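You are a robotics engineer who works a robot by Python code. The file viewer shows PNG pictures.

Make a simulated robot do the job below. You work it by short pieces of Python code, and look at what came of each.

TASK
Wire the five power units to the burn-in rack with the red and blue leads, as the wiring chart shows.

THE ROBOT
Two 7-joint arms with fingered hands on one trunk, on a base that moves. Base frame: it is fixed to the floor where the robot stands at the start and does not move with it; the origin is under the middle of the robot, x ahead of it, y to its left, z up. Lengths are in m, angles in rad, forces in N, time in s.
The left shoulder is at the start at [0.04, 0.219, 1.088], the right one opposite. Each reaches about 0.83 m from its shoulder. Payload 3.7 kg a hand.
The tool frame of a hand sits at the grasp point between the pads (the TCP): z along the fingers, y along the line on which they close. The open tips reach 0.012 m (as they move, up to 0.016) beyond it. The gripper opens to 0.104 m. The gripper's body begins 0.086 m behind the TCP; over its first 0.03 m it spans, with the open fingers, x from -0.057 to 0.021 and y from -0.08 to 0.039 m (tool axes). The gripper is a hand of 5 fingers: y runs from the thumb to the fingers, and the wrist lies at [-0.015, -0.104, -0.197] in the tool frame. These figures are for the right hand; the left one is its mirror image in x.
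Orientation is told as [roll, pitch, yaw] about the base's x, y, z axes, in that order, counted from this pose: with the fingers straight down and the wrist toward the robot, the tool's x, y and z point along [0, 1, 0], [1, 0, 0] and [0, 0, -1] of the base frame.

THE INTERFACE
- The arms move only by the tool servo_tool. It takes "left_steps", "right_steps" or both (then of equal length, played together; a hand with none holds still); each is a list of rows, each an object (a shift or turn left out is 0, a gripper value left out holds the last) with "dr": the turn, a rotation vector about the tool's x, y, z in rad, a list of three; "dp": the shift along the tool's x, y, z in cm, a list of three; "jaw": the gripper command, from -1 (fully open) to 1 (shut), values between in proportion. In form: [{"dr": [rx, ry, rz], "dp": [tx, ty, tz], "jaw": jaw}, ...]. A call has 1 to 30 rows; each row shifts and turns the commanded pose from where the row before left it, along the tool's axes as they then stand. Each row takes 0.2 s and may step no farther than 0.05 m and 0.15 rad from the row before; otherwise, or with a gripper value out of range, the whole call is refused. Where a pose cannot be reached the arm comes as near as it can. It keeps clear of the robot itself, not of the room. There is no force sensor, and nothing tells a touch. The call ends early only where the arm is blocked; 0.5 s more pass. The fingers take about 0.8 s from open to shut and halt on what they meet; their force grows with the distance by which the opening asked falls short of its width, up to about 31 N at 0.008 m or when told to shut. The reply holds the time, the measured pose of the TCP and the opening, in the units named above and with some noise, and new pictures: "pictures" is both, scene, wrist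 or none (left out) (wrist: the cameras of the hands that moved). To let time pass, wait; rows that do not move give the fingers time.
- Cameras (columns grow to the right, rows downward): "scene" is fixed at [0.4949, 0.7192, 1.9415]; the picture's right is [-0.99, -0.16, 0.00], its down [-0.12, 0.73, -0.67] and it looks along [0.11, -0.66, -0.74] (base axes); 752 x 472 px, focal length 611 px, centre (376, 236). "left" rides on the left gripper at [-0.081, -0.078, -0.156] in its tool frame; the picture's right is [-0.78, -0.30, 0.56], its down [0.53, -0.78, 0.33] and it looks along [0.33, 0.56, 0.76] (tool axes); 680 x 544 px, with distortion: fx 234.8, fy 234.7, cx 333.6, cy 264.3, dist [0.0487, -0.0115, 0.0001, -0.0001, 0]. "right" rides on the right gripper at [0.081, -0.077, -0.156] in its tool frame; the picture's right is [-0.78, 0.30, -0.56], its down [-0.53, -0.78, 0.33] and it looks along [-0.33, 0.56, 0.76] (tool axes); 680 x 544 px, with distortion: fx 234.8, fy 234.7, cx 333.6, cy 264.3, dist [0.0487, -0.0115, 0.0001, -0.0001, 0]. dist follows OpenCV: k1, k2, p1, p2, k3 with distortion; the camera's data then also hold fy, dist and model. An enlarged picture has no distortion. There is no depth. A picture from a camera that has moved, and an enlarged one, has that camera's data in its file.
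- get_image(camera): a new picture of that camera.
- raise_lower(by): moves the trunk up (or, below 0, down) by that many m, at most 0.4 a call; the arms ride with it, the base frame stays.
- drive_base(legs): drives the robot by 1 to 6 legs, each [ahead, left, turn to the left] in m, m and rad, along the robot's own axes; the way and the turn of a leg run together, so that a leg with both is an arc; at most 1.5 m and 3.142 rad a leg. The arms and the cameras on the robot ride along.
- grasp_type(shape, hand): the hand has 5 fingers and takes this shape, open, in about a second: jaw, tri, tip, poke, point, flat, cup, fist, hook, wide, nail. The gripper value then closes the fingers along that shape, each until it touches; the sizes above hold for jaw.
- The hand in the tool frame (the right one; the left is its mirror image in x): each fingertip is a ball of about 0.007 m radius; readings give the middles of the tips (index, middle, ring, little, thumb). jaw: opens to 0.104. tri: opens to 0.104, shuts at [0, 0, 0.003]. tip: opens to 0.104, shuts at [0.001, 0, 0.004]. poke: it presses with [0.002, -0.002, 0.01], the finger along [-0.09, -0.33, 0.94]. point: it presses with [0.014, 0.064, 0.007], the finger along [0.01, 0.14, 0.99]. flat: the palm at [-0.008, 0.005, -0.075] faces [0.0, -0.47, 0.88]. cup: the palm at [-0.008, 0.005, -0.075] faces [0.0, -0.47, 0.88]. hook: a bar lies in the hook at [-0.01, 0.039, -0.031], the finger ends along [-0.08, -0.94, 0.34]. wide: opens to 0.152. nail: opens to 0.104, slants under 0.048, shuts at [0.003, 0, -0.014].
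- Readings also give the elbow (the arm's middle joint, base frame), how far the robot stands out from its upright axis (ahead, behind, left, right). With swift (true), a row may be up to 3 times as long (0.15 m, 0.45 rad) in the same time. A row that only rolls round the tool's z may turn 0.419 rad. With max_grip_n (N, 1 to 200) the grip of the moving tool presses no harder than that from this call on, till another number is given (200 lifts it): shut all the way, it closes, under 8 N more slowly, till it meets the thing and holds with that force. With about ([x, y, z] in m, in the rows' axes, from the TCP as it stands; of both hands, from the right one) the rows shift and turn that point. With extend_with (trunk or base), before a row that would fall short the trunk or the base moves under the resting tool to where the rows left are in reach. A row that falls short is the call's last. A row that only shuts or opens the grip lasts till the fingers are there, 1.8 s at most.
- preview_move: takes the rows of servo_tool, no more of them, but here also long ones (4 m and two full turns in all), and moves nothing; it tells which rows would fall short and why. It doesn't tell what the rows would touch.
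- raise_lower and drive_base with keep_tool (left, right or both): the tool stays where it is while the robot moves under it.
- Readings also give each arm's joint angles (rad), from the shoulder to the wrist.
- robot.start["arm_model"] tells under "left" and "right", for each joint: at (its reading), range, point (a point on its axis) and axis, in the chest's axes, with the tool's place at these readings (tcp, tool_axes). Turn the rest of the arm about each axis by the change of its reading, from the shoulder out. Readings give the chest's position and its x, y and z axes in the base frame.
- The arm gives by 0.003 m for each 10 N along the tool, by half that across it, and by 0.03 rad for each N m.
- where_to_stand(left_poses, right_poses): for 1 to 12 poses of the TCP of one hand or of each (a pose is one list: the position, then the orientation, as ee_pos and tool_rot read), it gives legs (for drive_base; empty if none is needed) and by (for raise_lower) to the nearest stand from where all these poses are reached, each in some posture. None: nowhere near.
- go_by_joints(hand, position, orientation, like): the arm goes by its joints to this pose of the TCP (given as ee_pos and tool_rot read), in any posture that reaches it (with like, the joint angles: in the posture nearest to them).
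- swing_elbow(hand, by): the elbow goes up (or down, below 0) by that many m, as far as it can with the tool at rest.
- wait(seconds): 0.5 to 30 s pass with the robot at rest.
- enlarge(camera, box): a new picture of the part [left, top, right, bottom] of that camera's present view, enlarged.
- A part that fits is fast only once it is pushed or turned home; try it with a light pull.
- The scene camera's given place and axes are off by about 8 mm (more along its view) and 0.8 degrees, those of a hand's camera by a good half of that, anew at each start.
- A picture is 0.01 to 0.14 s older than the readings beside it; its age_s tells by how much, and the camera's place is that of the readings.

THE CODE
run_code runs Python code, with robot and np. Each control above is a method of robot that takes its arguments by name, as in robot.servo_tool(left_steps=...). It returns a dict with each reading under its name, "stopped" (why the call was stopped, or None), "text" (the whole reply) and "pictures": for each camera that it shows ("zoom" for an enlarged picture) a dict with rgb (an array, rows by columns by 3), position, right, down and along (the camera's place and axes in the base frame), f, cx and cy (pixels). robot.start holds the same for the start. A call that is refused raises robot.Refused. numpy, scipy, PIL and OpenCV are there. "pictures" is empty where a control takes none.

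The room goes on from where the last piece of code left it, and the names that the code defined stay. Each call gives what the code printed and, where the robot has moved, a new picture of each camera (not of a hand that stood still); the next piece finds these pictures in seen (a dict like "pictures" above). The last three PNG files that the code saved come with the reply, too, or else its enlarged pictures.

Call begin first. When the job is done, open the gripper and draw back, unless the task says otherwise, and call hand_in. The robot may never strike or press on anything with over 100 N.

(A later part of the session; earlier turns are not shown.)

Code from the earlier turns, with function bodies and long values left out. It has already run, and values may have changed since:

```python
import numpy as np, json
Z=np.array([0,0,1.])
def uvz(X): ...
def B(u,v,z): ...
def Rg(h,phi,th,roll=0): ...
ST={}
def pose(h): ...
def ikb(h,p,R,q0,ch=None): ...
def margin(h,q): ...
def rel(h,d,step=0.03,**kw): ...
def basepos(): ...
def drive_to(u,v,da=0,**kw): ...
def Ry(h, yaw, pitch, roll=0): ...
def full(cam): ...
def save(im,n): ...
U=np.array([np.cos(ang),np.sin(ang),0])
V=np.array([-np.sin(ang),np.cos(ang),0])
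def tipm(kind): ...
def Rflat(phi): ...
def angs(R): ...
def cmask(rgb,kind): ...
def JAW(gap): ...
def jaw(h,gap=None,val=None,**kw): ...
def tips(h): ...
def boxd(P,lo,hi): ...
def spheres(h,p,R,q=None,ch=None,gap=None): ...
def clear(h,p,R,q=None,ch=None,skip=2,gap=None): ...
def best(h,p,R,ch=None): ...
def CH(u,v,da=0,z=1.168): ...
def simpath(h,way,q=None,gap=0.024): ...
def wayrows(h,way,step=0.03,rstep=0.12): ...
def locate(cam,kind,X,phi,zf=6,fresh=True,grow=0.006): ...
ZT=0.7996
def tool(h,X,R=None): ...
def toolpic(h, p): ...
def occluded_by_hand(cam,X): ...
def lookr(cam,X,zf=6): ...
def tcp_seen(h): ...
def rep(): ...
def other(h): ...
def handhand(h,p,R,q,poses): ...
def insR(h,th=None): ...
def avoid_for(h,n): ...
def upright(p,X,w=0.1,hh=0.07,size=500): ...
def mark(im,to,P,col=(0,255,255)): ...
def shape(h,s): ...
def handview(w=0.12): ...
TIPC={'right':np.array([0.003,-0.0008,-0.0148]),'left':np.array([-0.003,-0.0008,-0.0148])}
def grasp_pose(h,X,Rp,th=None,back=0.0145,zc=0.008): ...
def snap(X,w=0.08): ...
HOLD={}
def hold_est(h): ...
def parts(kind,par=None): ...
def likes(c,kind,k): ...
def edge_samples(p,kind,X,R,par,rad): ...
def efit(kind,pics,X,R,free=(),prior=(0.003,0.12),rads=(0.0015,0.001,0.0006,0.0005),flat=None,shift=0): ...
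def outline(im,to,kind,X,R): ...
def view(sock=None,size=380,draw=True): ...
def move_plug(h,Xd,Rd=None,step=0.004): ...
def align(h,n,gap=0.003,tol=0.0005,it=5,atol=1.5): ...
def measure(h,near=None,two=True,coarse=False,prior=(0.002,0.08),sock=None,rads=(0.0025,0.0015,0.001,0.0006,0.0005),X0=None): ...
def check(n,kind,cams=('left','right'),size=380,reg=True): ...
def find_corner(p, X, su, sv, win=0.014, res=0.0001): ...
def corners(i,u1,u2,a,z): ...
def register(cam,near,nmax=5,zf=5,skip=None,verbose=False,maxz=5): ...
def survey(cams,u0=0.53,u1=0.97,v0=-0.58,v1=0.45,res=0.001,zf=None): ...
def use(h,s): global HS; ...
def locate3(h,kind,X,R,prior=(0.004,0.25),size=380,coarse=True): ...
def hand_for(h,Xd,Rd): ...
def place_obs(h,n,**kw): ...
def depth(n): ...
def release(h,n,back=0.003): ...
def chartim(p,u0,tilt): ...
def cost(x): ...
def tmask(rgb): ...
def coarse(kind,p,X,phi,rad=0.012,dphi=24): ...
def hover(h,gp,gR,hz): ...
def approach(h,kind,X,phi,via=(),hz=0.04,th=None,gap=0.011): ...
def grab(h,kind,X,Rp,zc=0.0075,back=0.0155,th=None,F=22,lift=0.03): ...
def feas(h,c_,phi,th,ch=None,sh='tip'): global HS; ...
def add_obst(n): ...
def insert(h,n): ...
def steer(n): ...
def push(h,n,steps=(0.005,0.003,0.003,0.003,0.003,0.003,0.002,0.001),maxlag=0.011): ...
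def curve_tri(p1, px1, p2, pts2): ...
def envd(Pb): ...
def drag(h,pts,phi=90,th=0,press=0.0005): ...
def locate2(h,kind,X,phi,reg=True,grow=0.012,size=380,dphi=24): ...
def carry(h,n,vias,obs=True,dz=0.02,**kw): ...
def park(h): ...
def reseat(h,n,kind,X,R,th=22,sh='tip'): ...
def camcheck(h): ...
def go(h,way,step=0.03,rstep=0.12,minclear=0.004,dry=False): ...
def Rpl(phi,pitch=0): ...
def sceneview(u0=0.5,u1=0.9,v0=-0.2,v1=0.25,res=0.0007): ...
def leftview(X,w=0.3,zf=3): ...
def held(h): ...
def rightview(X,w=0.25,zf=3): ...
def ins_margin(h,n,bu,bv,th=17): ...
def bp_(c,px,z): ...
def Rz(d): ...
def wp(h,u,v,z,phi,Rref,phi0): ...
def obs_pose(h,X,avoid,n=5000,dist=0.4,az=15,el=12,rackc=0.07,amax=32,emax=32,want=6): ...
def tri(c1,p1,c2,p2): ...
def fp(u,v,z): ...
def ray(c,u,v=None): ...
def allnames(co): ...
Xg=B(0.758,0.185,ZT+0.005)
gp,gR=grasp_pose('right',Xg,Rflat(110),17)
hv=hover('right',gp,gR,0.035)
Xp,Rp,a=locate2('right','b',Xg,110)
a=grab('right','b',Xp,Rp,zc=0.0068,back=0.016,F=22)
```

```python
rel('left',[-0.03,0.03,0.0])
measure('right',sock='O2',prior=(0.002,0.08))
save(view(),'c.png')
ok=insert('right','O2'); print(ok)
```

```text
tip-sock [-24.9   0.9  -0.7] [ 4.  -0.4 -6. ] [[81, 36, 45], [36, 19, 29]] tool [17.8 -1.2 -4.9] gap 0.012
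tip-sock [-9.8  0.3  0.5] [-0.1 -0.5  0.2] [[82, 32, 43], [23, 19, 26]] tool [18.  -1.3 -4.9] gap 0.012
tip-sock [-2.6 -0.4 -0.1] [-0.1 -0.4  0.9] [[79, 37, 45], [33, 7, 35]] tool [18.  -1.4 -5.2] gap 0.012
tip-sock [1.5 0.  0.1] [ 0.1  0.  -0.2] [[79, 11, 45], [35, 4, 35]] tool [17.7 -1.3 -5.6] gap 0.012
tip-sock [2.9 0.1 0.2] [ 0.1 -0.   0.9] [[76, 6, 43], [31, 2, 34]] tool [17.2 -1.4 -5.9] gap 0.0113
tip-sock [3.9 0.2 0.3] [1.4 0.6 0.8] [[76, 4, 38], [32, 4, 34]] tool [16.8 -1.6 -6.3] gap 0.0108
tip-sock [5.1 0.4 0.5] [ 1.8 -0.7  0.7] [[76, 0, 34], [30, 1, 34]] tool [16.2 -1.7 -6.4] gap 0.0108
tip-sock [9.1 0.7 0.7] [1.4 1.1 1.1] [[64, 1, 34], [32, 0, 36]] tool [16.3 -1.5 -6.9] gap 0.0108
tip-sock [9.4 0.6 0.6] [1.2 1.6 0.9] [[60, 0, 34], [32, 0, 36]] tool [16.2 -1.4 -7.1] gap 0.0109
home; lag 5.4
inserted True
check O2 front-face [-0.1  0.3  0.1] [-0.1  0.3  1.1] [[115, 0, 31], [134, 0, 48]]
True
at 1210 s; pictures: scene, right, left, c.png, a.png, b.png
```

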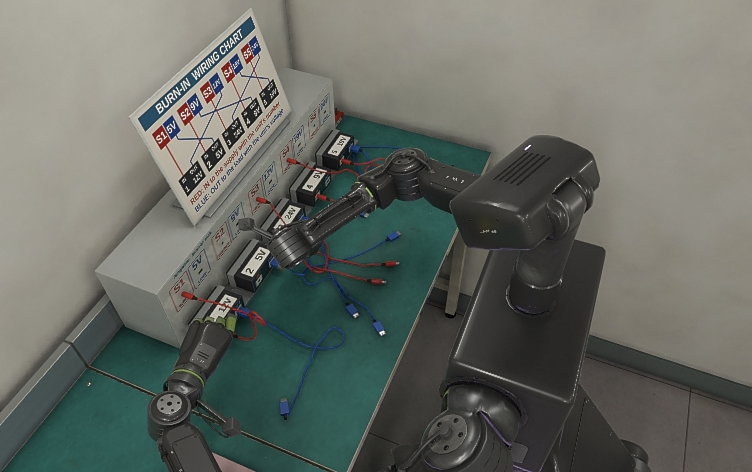

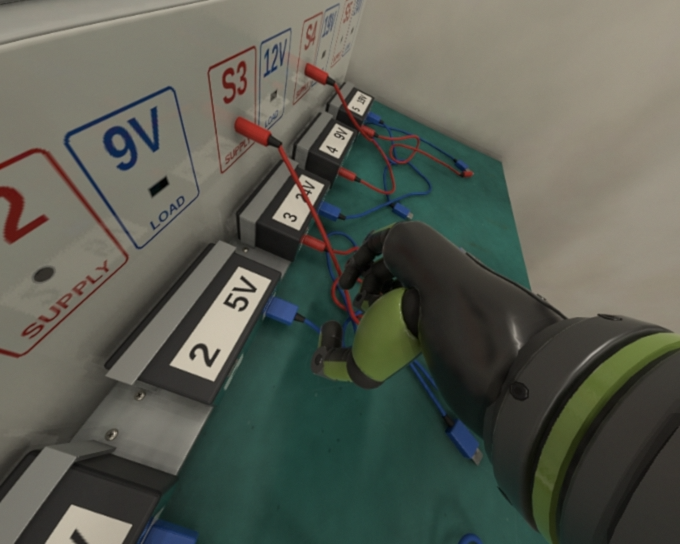

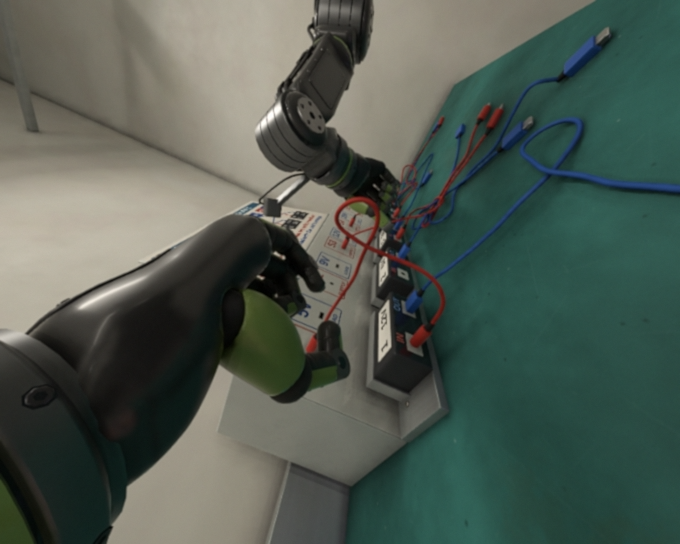

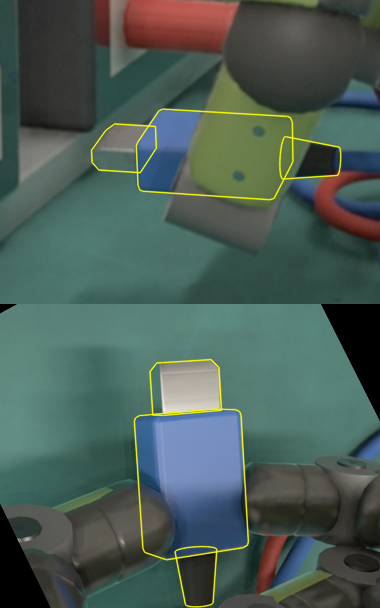

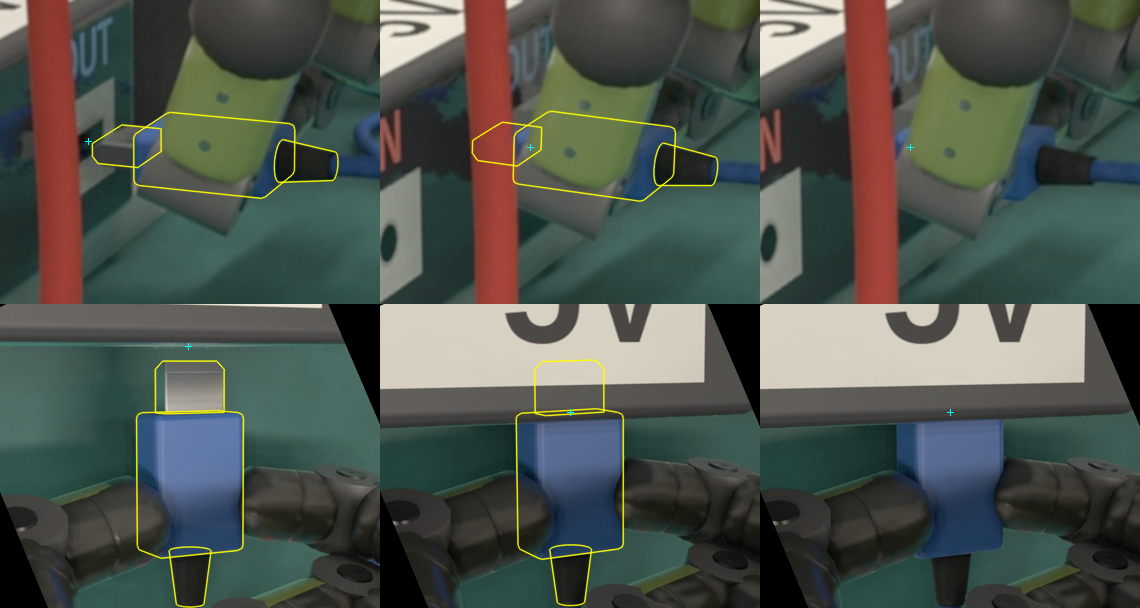

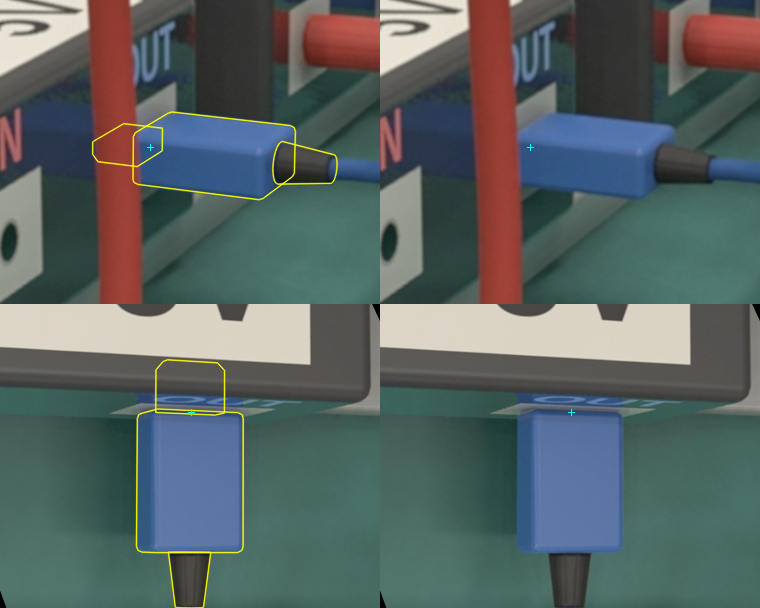

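```python
p,R=pose('left')
go('left',[(p-U*0.03+V*0.06+Z*0.05,R),(B(0.68,0.40,1.0),Ry('left',-55,20))])
p,R=pose('right'); print(uvz(p))
go('right',[(B(0.83,0.085,0.93),Rg('right',5,17)),(B(0.74,0.0,0.98),Rg('right',60,10)),(B(0.72,-0.14,0.99),Ry('right',15,5))])
m=survey(['right'],0.53,0.90,-0.25,0.25,0.0005,zf=2.0); save(m,'a.png')
save(leftview(B(0.76,0.03,0.82),0.28,3.5),'b.png')
```

```text
left uvz [0.6788 0.3982 0.9978] q [ 1.42  1.29 -1.51  2.32  1.38 -0.55  0.12] m 0.20 elb [0.42 0.78 1.16] gap 0.0234
[0.8389 0.0697 0.8723]
right uvz [ 0.7196 -0.1402  0.9878] q [ 1.55  1.63 -1.52  2.    1.49 -0.87  0.14] m 0.52 elb [ 0.32 -0.27  1.17] gap 0.0291
at 1218 s; pictures: scene, right, left, a.png, b.png
```

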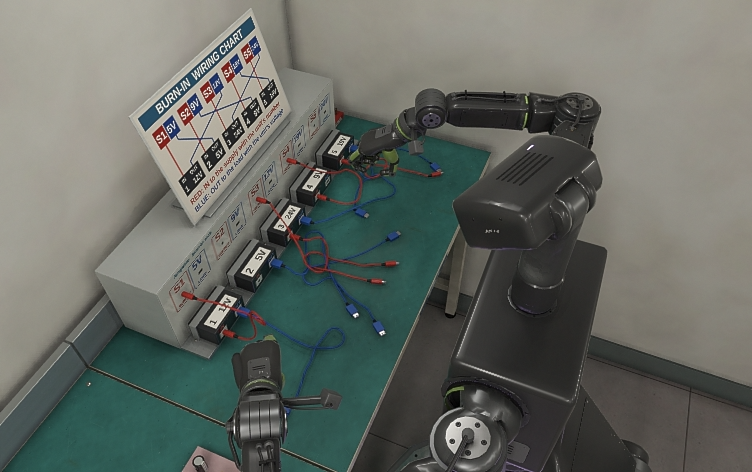

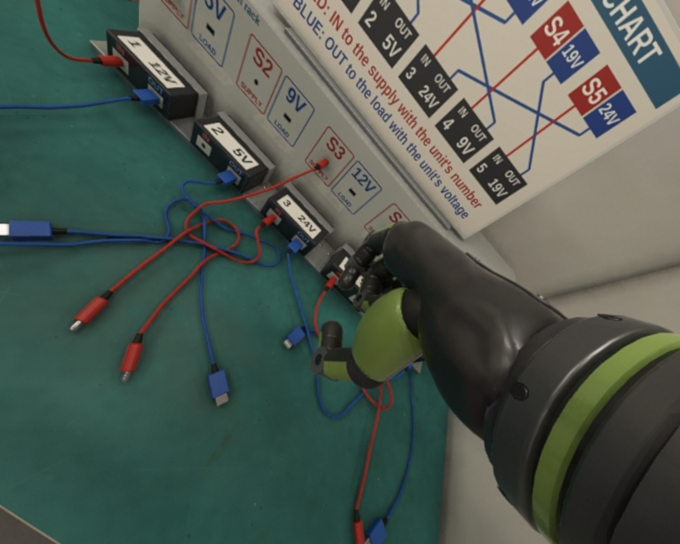

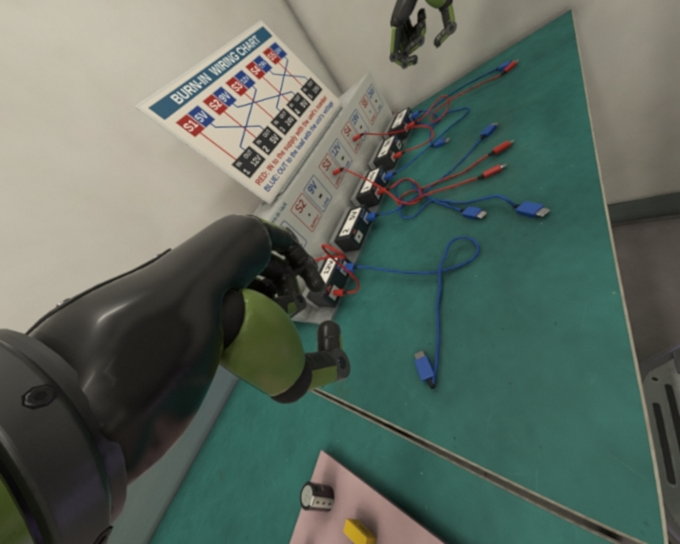

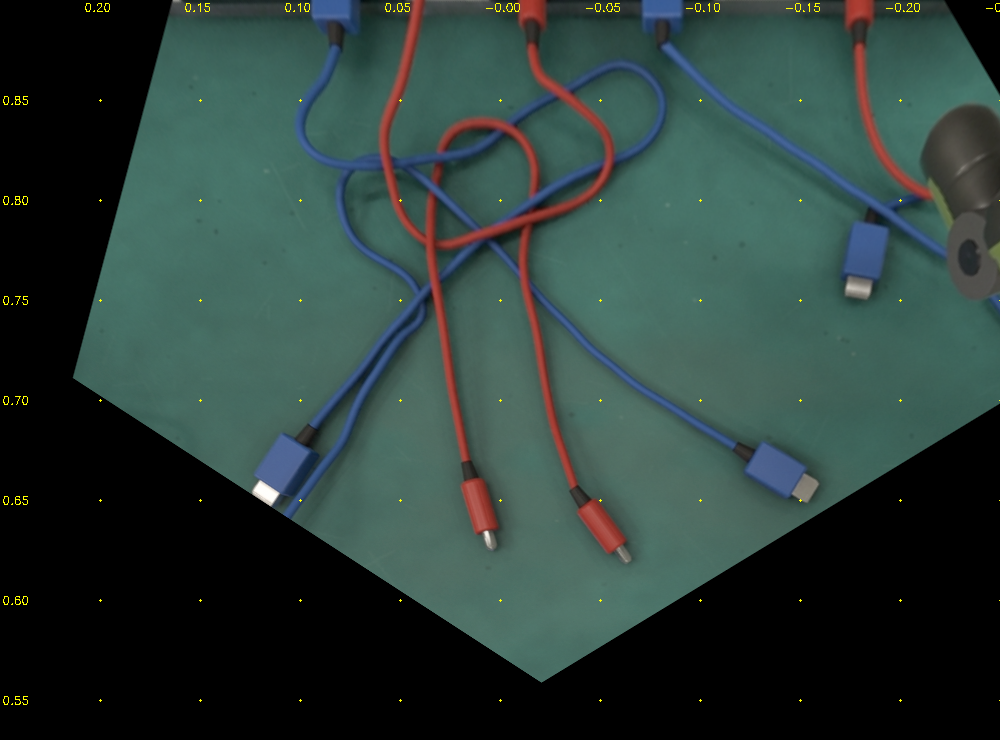

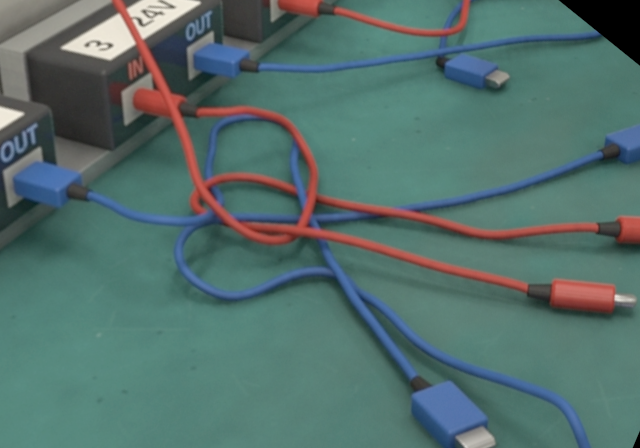

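```python
drive_to(0.29,0.10)
go('left',[(B(0.66,0.16,1.02),Ry('left',-55,25))])
go('right',[(B(0.68,-0.40,0.98),Ry('right',0,10))])
Xc=B(0.85,-0.23,0.86)
cl=lookr('left',Xc,4); cr=lookr('right',Xc,2.5)
save(cl['rgb'],'a.png'); save(cr['rgb'],'b.png')
m=survey(['right'],0.58,0.92,-0.55,-0.05,0.0005,zf=1.8); save(m,'c.png')
```

```text
base (array([0.2891, 0.1013]), np.float64(0.003385792929299525))
left uvz [0.6605 0.1632 1.0182] q [ 1.4   1.12 -1.43  2.46  0.95 -0.64  0.64] m 0.06 elb [0.48 0.6  1.14] gap 0.0234
right uvz [ 0.6805 -0.402   0.9826] q [ 1.5   1.9  -1.54  2.    1.44 -0.7   0.17] m 0.51 elb [ 0.25 -0.43  1.17] gap 0.0291
at 1224 s; pictures: scene, right, left, a.png, b.png, c.png
```

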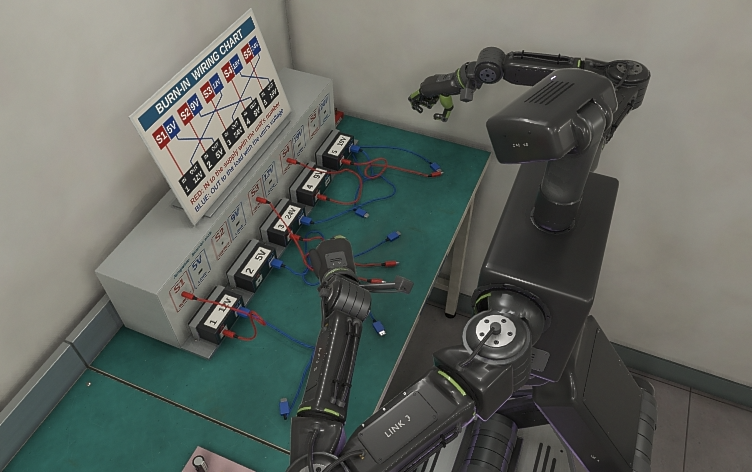

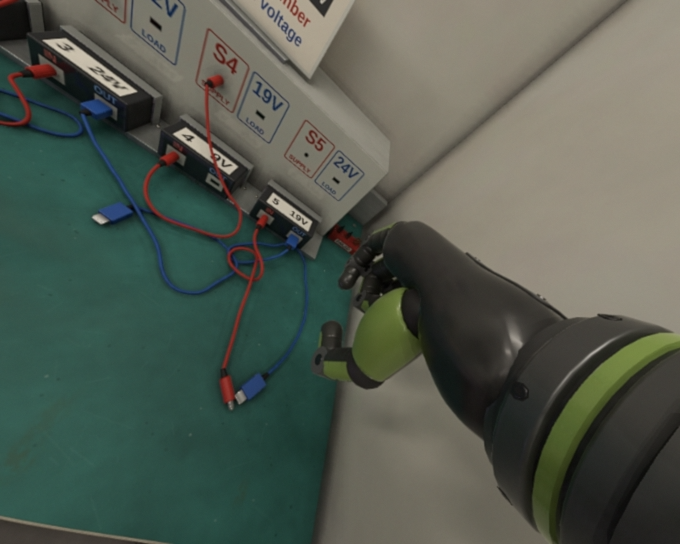

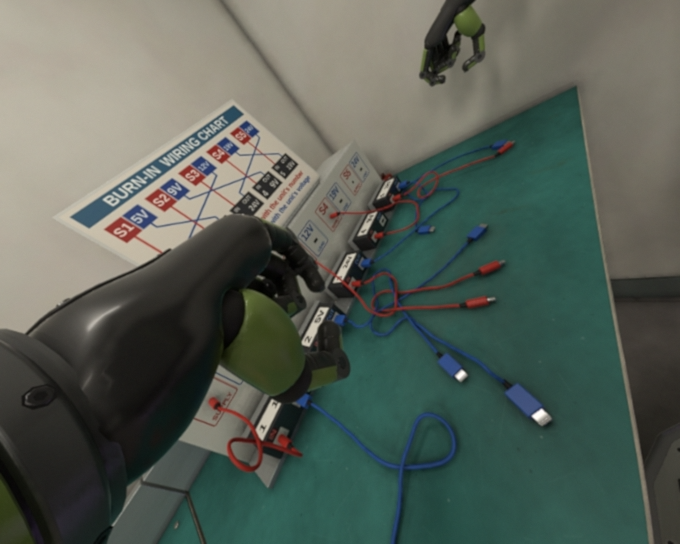

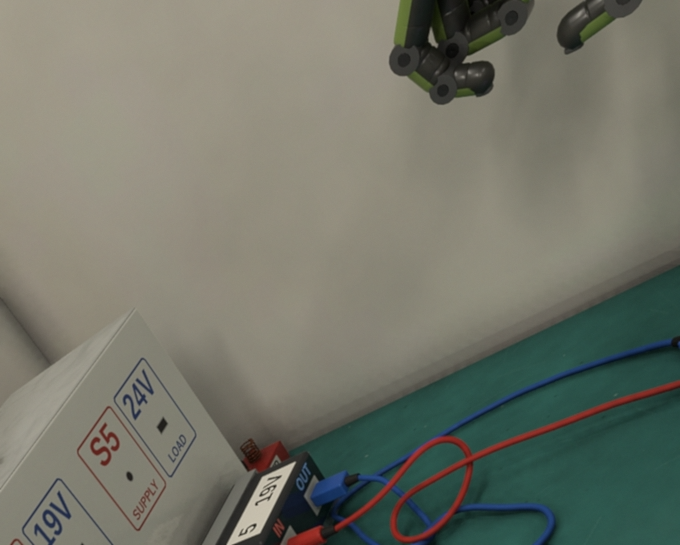

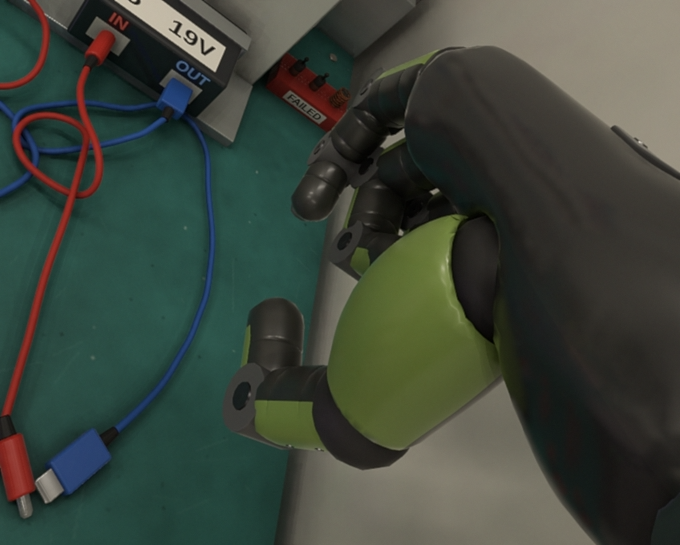

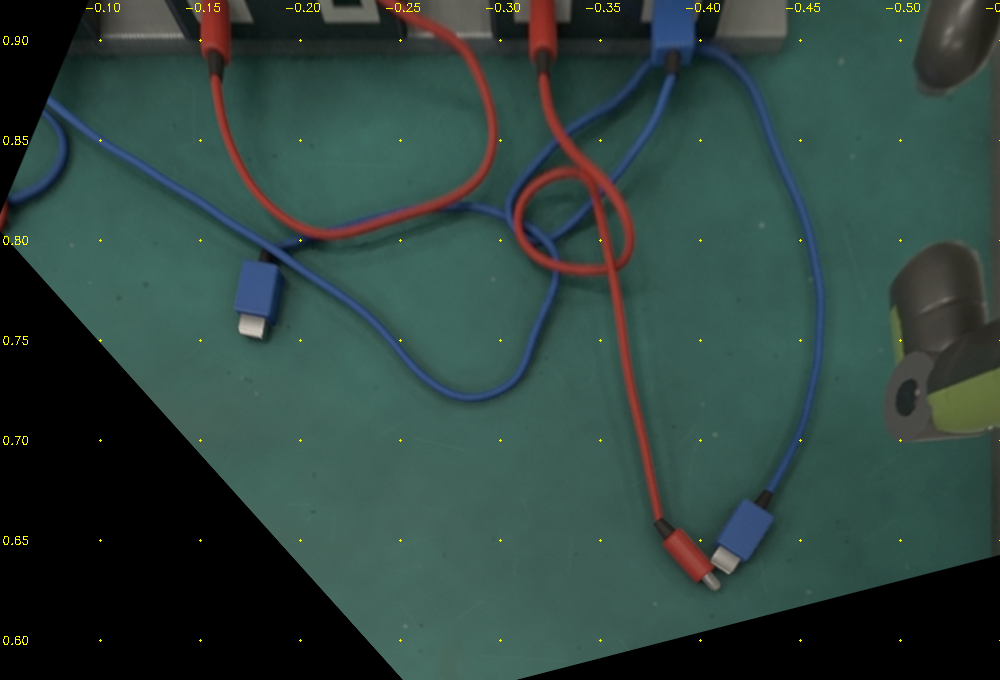

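```python
cl=lookr('left',(0.86,-0.23,0.86),5); cr=lookr('right',(0.86,-0.23,0.86),3.5)
save(cl['rgb'],'a.png'); save(cr['rgb'],'b.png')
```

```text
at 1224 s; pictures: a.png, b.png
```

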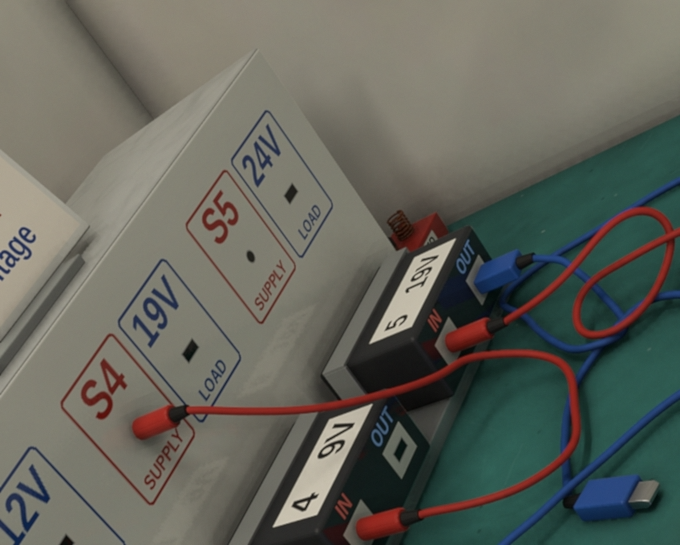

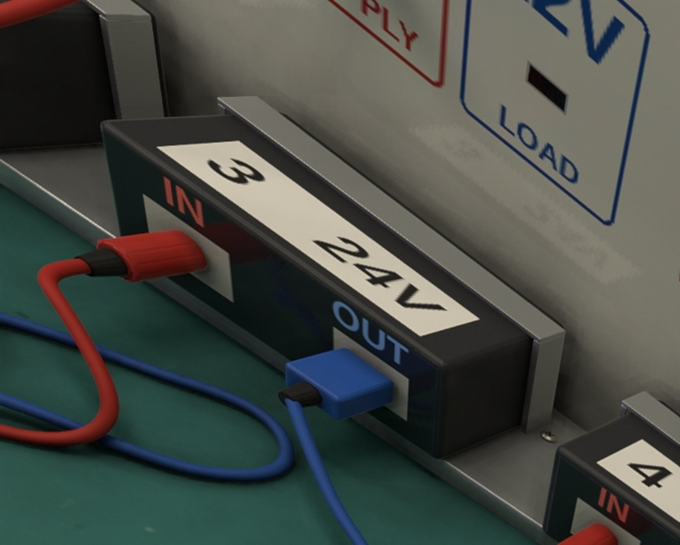

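```python
def look2(cam,X,zf):
    full(cam); return lookr(cam,X,zf)
cl=look2('left',Xc,5); cr=look2('right',Xc,3.5)
save(cl['rgb'],'a.png'); save(cr['rgb'],'b.png')
```

```text
at 1224 s; pictures: a.png, b.png
```

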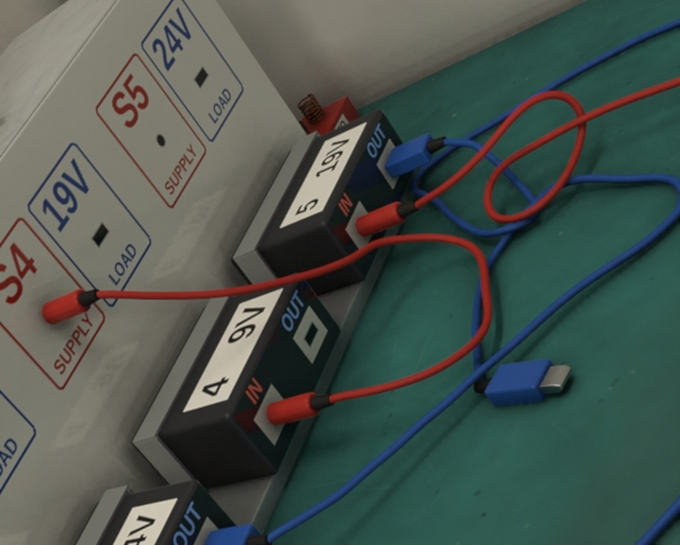

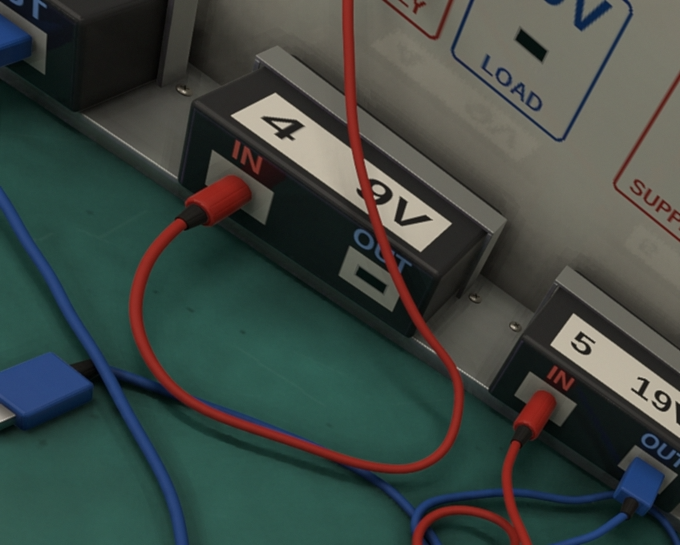

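```python
def dens(pts,n=30):
    pts=np.array(pts,float); return np.vstack([np.linspace(pts[i],pts[i+1],n,endpoint=False) for i in range(len(pts)-1)]+[pts[-1:]])
def ctri(c1,P1,c2,P2,win=0.22):
    Q=dens(P2); P1=np.array(P1,float); out_=[]
    s1=np.r_[0,np.cumsum(np.linalg.norm(np.diff(P1,axis=0),axis=1))]; s1/=s1[-1]
    s2=np.r_[0,np.cumsum(np.linalg.norm(np.diff(Q,axis=0),axis=1))]; s2/=s2[-1]
    for p_,t in zip(P1,s1):
        c_=[(tri(c1,p_,c2,q_),abs(t-t2)) for q_,t2 in zip(Q,s2) if abs(t-t2)<win]
        b_=min(c_,key=lambda x:x[0][1]+3*x[1]); out_.append(b_[0][0]); print(b_[0][0].round(3),b_[0][1])
    return out_
RDp=ctri(cl,[(330,399),(400,382),(460,355),(487,315),(480,258),(430,238),(385,241),(340,265),(280,284),(200,294)],cr,[(183,221),(145,265),(135,315),(165,380),(230,420),(330,455),(400,468),(450,440),(457,380),(420,325),(385,250),(357,150),(348,0)])
```

```text
[ 0.858 -0.172  0.827] 0.1
[ 0.826 -0.181  0.819] 0.1
[ 0.837 -0.249  0.775] 0.0
[ 0.803 -0.231  0.808] 1.9
[ 0.81  -0.268  0.816] 0.1
[ 0.846 -0.298  0.819] 0.1
[ 0.864 -0.29   0.831] 0.1
[ 0.875 -0.262  0.843] 0.1
[ 0.888 -0.23   0.863] 0.2
[ 0.908 -0.2    0.89 ] 0.3
at 1224 s; pictures: none, as the robot has not moved
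```

```python
go('left',[(B(0.68,0.30,0.99),Ry('left',-55,20))])
Xg=B(0.657,-0.148,ZT+0.005)
Xrev=Xg+Rflat(240)@np.array([-0.029,0,0])
gp,gR=grasp_pose('right',Xrev,Rflat(60),3); hv=hover('right',gp,gR,0.035)
go('right',[(B(0.68,-0.22,0.94),Rg('right',70,3)),(hv+Z*0.02,gR),(hv,gR)])
Xp,Rp,a=locate2('right','b',Xg,240); save(a,'a.png')
```

```text
left uvz [0.6804 0.2999 0.9887] q [ 1.39  1.48 -1.49  2.24  1.83 -0.55 -0.4 ] m 0.27 elb [0.38 0.63 1.16] gap 0.0234
right uvz [ 0.6559 -0.1127  0.8258] q [ 1.22  0.96 -1.8   2.37  0.45 -1.62  2.08] m 0.14 elb [ 0.52 -0.36  1.09] gap 0.0291
located [ 0.6576 -0.1456  0.8046] -121.5 [[130, 33, 34]] 0.85 dz -0.7 [-121.    -0.9    0.8]
at 1229 s; pictures: scene, right, left, a.png
```

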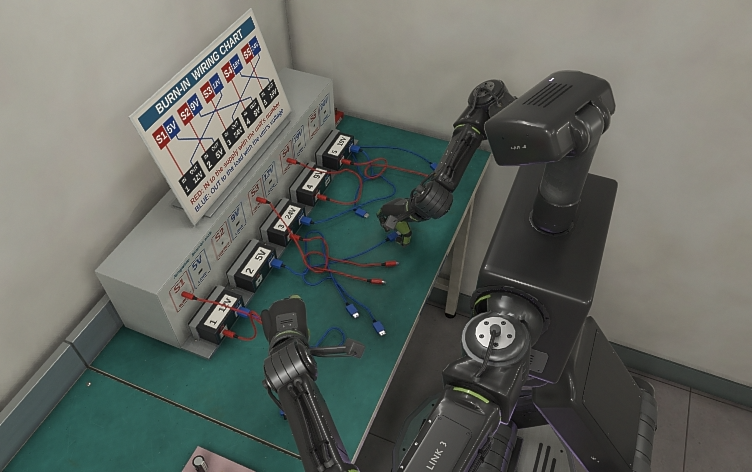

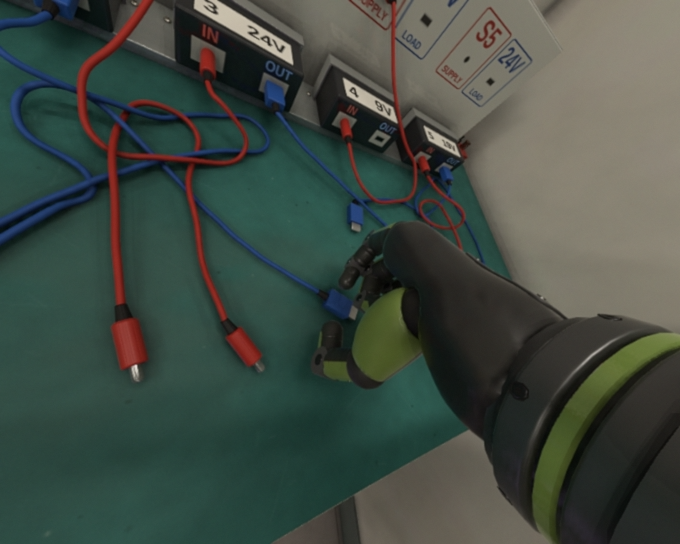

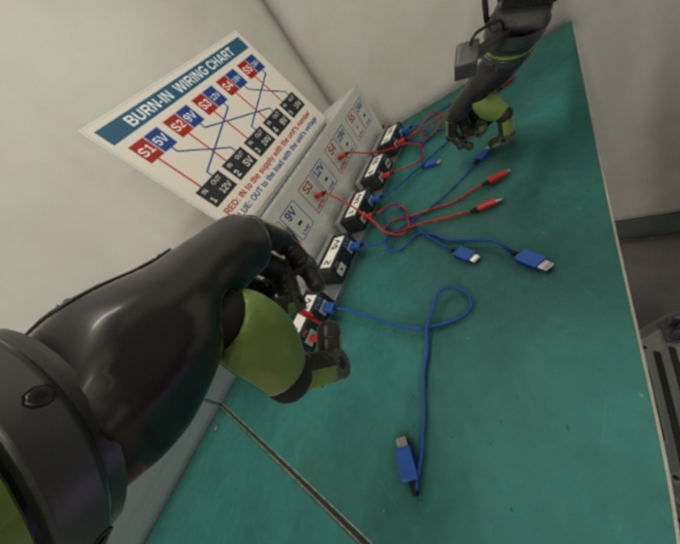

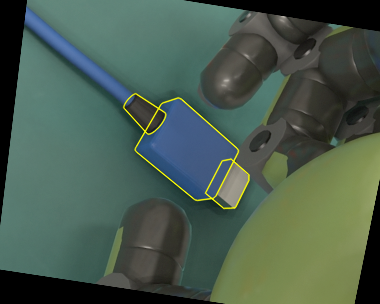

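```python
def grab_rev(h,kind,Xp,Rp,th=3,zc=0.0068,back=0.0135,F=16,rev=True):
    phi=angs(Rp)[0]+(180 if rev else 0)
    R=Rg(h,phi,th); c_=Xp+Rp@np.array([-back,0,0]); c_[2]=ZT+zc
    ps,Rs=tcp_seen(h); pr,Rr=pose(h); off=ps-pr
    p=c_-R@TIPC[h]-off
    go(h,[(p+Z*0.013,R)],step=0.012,minclear=-1); go(h,[(p,R)],step=0.005,minclear=-1)
    jaw(h,val=1,max_grip_n=5); g0=ST[h+'_finger_gap']
    pp,RR=pose(h); HOLD[h]=(kind,RR.T@(Xp-off-pp),RR.T@Rp)
    rel(h,[0,0,0.012],step=0.006); jaw(h,val=1,max_grip_n=F)
    print('gaps',g0,ST[h+'_finger_gap'])
grab_rev('right','b',Xp,Rp)
X,Rq=held('right'); print(uvz(X),angs(Rq))
go('right',[hand_for('right',B(0.645,-0.19,0.83),Rpl(245,0))],step=0.008)
save(leftview(B(0.73,0.0,0.82),0.32,3),'a.png')
go('right',[hand_for('right',B(0.64,-0.25,0.83),Rpl(270,0))],step=0.008)
save(leftview(B(0.73,0.0,0.82),0.32,3),'b.png')
```

```text
right uvz [ 0.6627 -0.1384  0.8051] q [ 1.18  1.02 -1.82  2.32  0.4  -1.55  2.07] m 0.20 elb [ 0.5  -0.38  1.09] gap 0.0291
right uvz [ 0.6619 -0.1373  0.7924] q [ 1.15  1.   -1.83  2.29  0.37 -1.53  2.09] m 0.23 elb [ 0.5  -0.37  1.08] gap 0.0291
gaps 0.0153 0.0127
[ 0.657  -0.1476  0.8158] [-121.5   -0.     0. ]
right uvz [ 0.6496 -0.1787  0.8179] q [ 1.21  1.24 -1.85  2.38  0.35 -1.35  1.9 ] m 0.13 elb [ 0.45 -0.41  1.12] gap 0.0118
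right uvz [ 0.6408 -0.2388  0.8205] q [ 1.23  1.58 -1.86  2.27  0.46 -0.71  1.26] m 0.24 elb [ 0.35 -0.44  1.15] gap 0.0118
at 1239 s; pictures: scene, right, a.png, b.png
```

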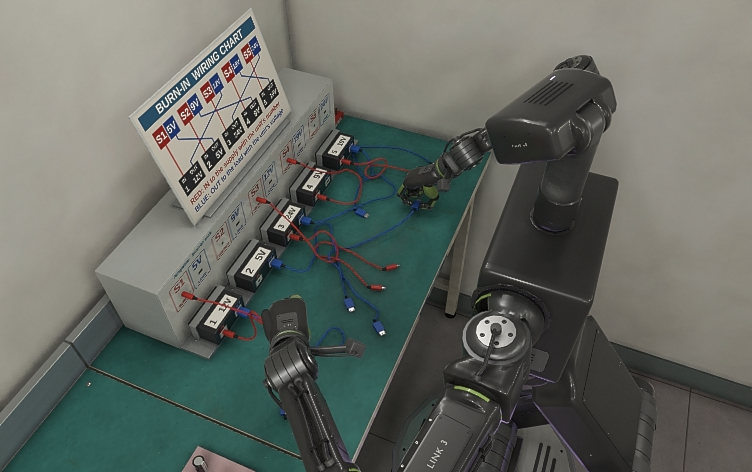

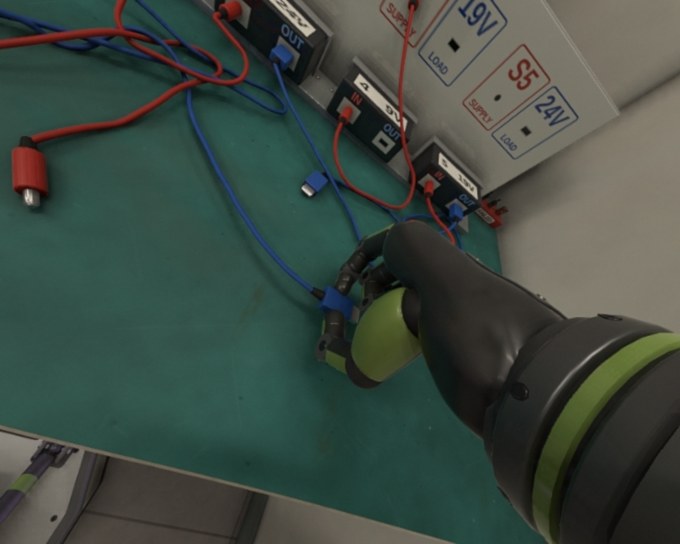

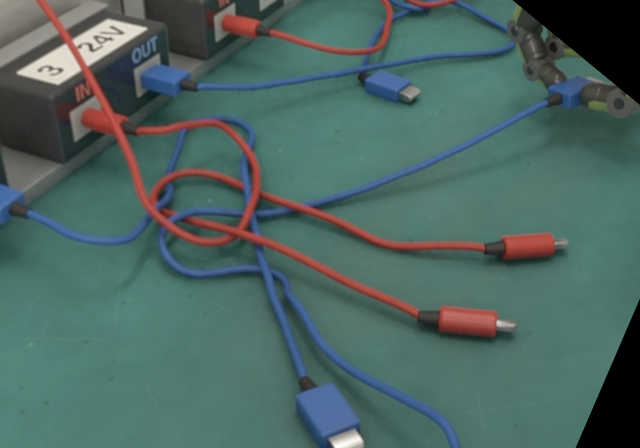

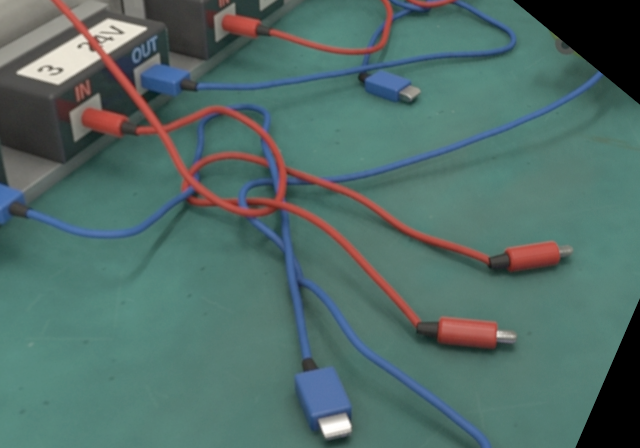

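```python
go('right',[hand_for('right',B(0.675,-0.24,0.83),Rpl(310,0)),hand_for('right',B(0.708,-0.212,0.825),Rpl(352,0)),hand_for('right',B(0.708,-0.212,0.8075),Rpl(352,0))],step=0.01,minclear=-1)
jaw('right',0.030); HOLD.pop('right')
rel('right',[0,0,0.02],step=0.01); rel('right',[0,0,0.05])
go('right',[(B(0.69,-0.25,0.92),Rg('right',90,10)),(B(0.69,-0.28,0.96),Ry('right',0,10))])
m=survey(['right'],0.55,0.90,-0.32,0.18,0.0005,zf=1.8); save(m,'a.png')
```

```text
right uvz [ 0.6995 -0.2087  0.7935] q [ 1.28  1.18 -1.76  1.57  2.18 -0.91 -1.39] m 0.68 elb [ 0.46 -0.41  1.12] gap 0.0115
right uvz [ 0.69   -0.2795  0.9588] q [ 1.48  1.74 -1.6   2.31  0.94 -0.83  0.82] m 0.21 elb [ 0.3  -0.43  1.16] gap 0.0307
at 1249 s; pictures: scene, right, a.png
```

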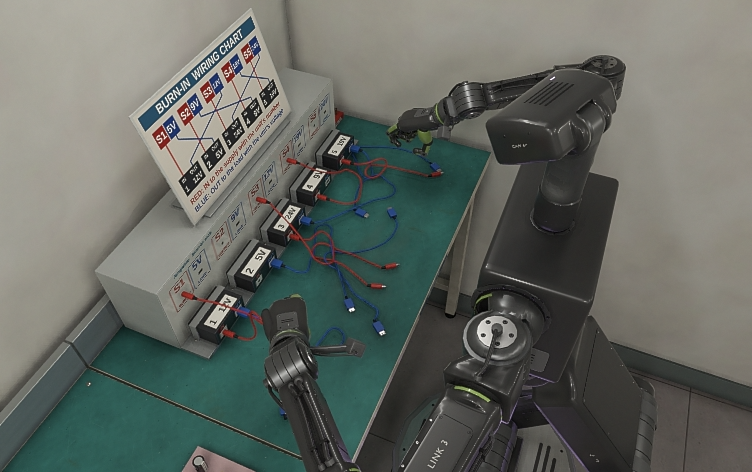

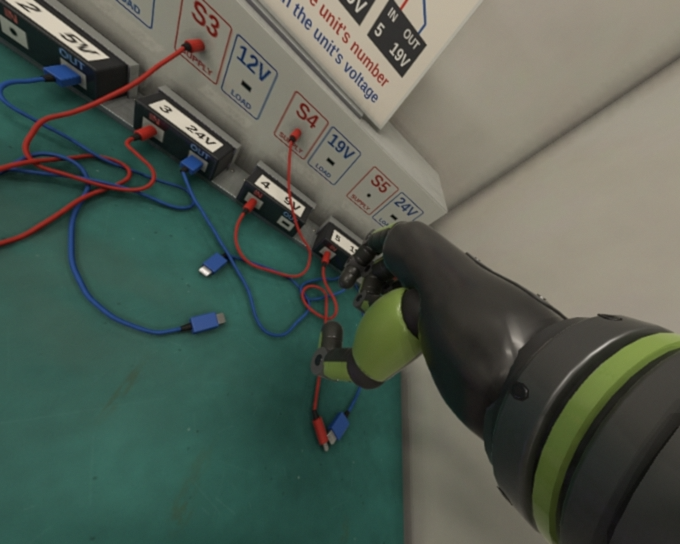

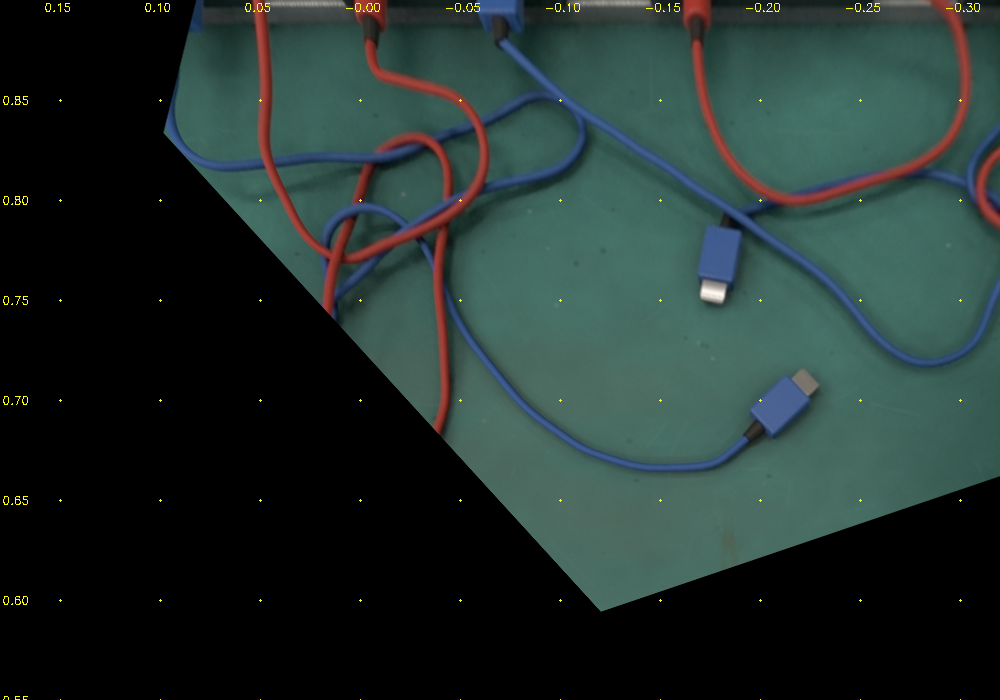

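```python
bp=basepos()[0]
q_ref=np.array([1.19,0.91,-1.61,1.94,0.78,-1.8,2.8])
for bu,bv in ((0.29,0.10),(0.29,0.18),(0.28,0.26),(0.22,0.26),(0.22,0.18)):
    o_=[]
    for th in (17,28):
        R=Rg('right',-48,th); p=B(0.695-(bu-bp[0]),-0.207-(bv-bp[1]),ZT+0.007)-R@TIPC['right']
        q,e=ikb('right',p,R,q_ref); o_.append((th,round(e,4),round(float(margin('right',q)),2),q.round(1)))
    print(bu,bv,o_, ins_margin('right','O4',bu,bv))
```

```text
0.29 0.1 [(17, np.float64(0.0903), 0.03, array([ 0.8,  0.7, -1.1,  1.5,  0.8, -2. ,  3. ])), (28, np.float64(0.1011), 0.03, array([ 0.4,  0.6, -0.7,  1.7,  0.1, -2. ,  3. ]))] [0.31, 0.43]
0.29 0.18 [(17, np.float64(0.0492), 0.03, array([ 0.8,  0.9, -1.1,  1.6,  0.8, -2. ,  3. ])), (28, np.float64(0.0634), 0.03, array([ 0.5,  0.8, -0.8,  1.7,  0.4, -2. ,  3. ]))] [0.47, 0.57]
0.28 0.26 [(17, np.float64(0.0001), 0.03, array([ 0.8,  1. , -1.1,  1.6,  0.8, -2. ,  3. ])), (28, np.float64(0.0158), 0.03, array([ 0.6,  0.9, -0.8,  1.6,  0.5, -2. ,  3. ]))] [0.64, 0.75]
0.22 0.26 [(17, np.float64(0.0), 0.04, array([ 1.1,  0.9, -1.5,  1.3,  0.9, -1.8,  3. ])), (28, np.float64(0.0), 0.03, array([ 0.8,  0.8, -1.1,  1.4,  0.5, -1.9,  3. ]))] [0.72, 0.29]
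0.22 0.18 [(17, np.float64(0.0168), 0.03, array([ 1. ,  0.7, -1.2,  1.3,  0.8, -2. ,  3. ])), (28, np.float64(0.0349), 0.03, array([ 0.8,  0.7, -1. ,  1.3,  0.4, -2. ,  3. ]))] [0.55, 0.48]
at 1249 s; pictures: none, as the robot has not moved
```

```python
go('left',[(B(0.68,0.28,1.0),Ry('left',-55,20))])
drive_to(0.23,0.26)
Xg=B(0.705,-0.218,ZT+0.005)
gp,gR=grasp_pose('right',Xg,Rflat(-40),17); hv=hover('right',gp,gR,0.035)
way=[(B(0.68,-0.20,0.90),Rg('right',20,17)),(hv+Z*0.015,gR),(hv,gR)]
go('right',way)
Xp,Rp,a=locate2('right','b',Xg,-48); save(a,'a.png')
```

```text
left uvz [0.6794 0.2798 1.0007] q [ 1.47  1.44 -1.51  2.29  1.71 -0.56 -0.21] m 0.23 elb [0.39 0.63 1.16] gap 0.0234
base (array([0.2267, 0.2625]), np.float64(0.004385792929299526))
right uvz [ 0.7108 -0.2002  0.827 ] q [ 1.29  0.92 -1.62  1.42  0.99 -1.81  2.92] m 0.09 elb [ 0.47 -0.2   1.1 ] gap 0.0307
right reg [] [] [0. 0. 0.] [0. 0. 0.]
located [ 0.7061 -0.2177  0.8046] -47.0 [[126, 37, 46]] 0.85 dz 0.7 [-47.    0.1  -0.4]
at 1257 s; pictures: scene, right, left, a.png
```

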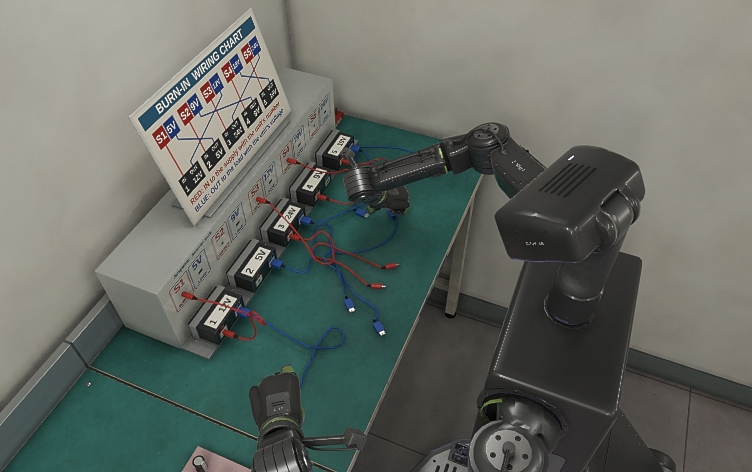

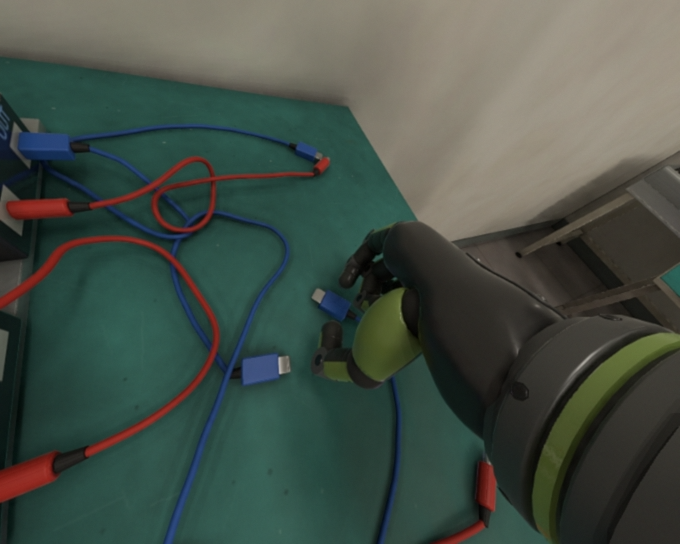

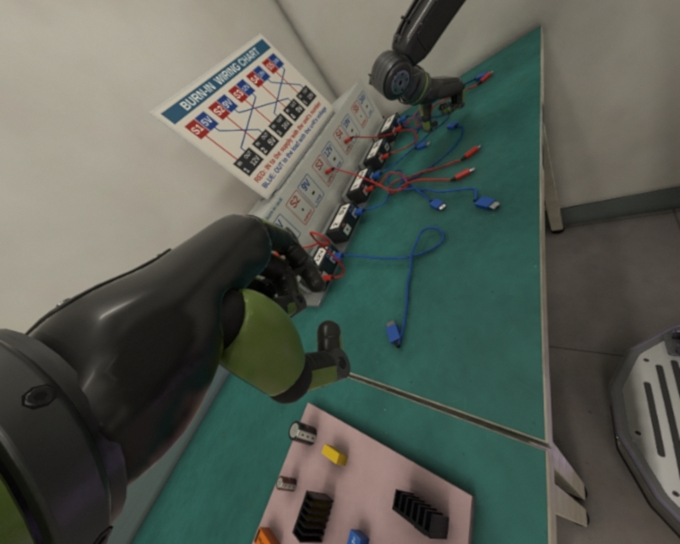

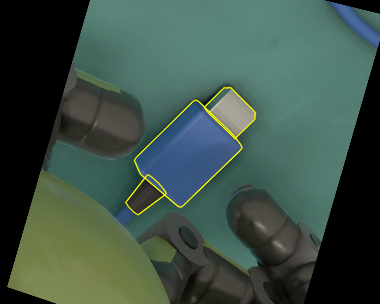

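```python
gp,gR=grasp_pose('right',Xp,Rp,17,back=0.016,zc=0.0068)
go('right',[(gp+Z*0.02,gR),(gp+Z*0.004,gR)],dry=True,minclear=-1)
go('right',[(gp+Z*0.025,gR)],minclear=-1)
a=grab('right','b',Xp,Rp,zc=0.0068,back=0.016,F=22); save(a,'a.png')
```

```text
(0.006, 4, 'table') 0.03 0.0002 [ 1.13  0.89 -1.48  1.34  0.94 -1.83  2.97] every row is in reach
right uvz [ 0.6967 -0.2083  0.8172] q [ 1.25  0.92 -1.61  1.38  1.02 -1.84  3.  ] m -0.00 elb [ 0.47 -0.2   1.1 ] gap 0.0307
right reg [] [] [0. 0. 0.] [0. 0. 0.]
located [ 0.7064 -0.2171  0.8046] -47.2 [[98, 39, 33]] 0.68 dz -0.7 [-47.3  -0.4   1.2]
grab z 0.7928 want 0.7914 gap 0.0233 0.0129
right reg [] [] [0. 0. 0.] [0. 0. 0.]
plug [ 0.7045 -0.2211  0.8239] [-51.8  -0.8   3.1] [[77, 38, 46]] tool [17.5  0.3 -5.7] gap 0.0129
at 1265 s; pictures: scene, right, a.png
```

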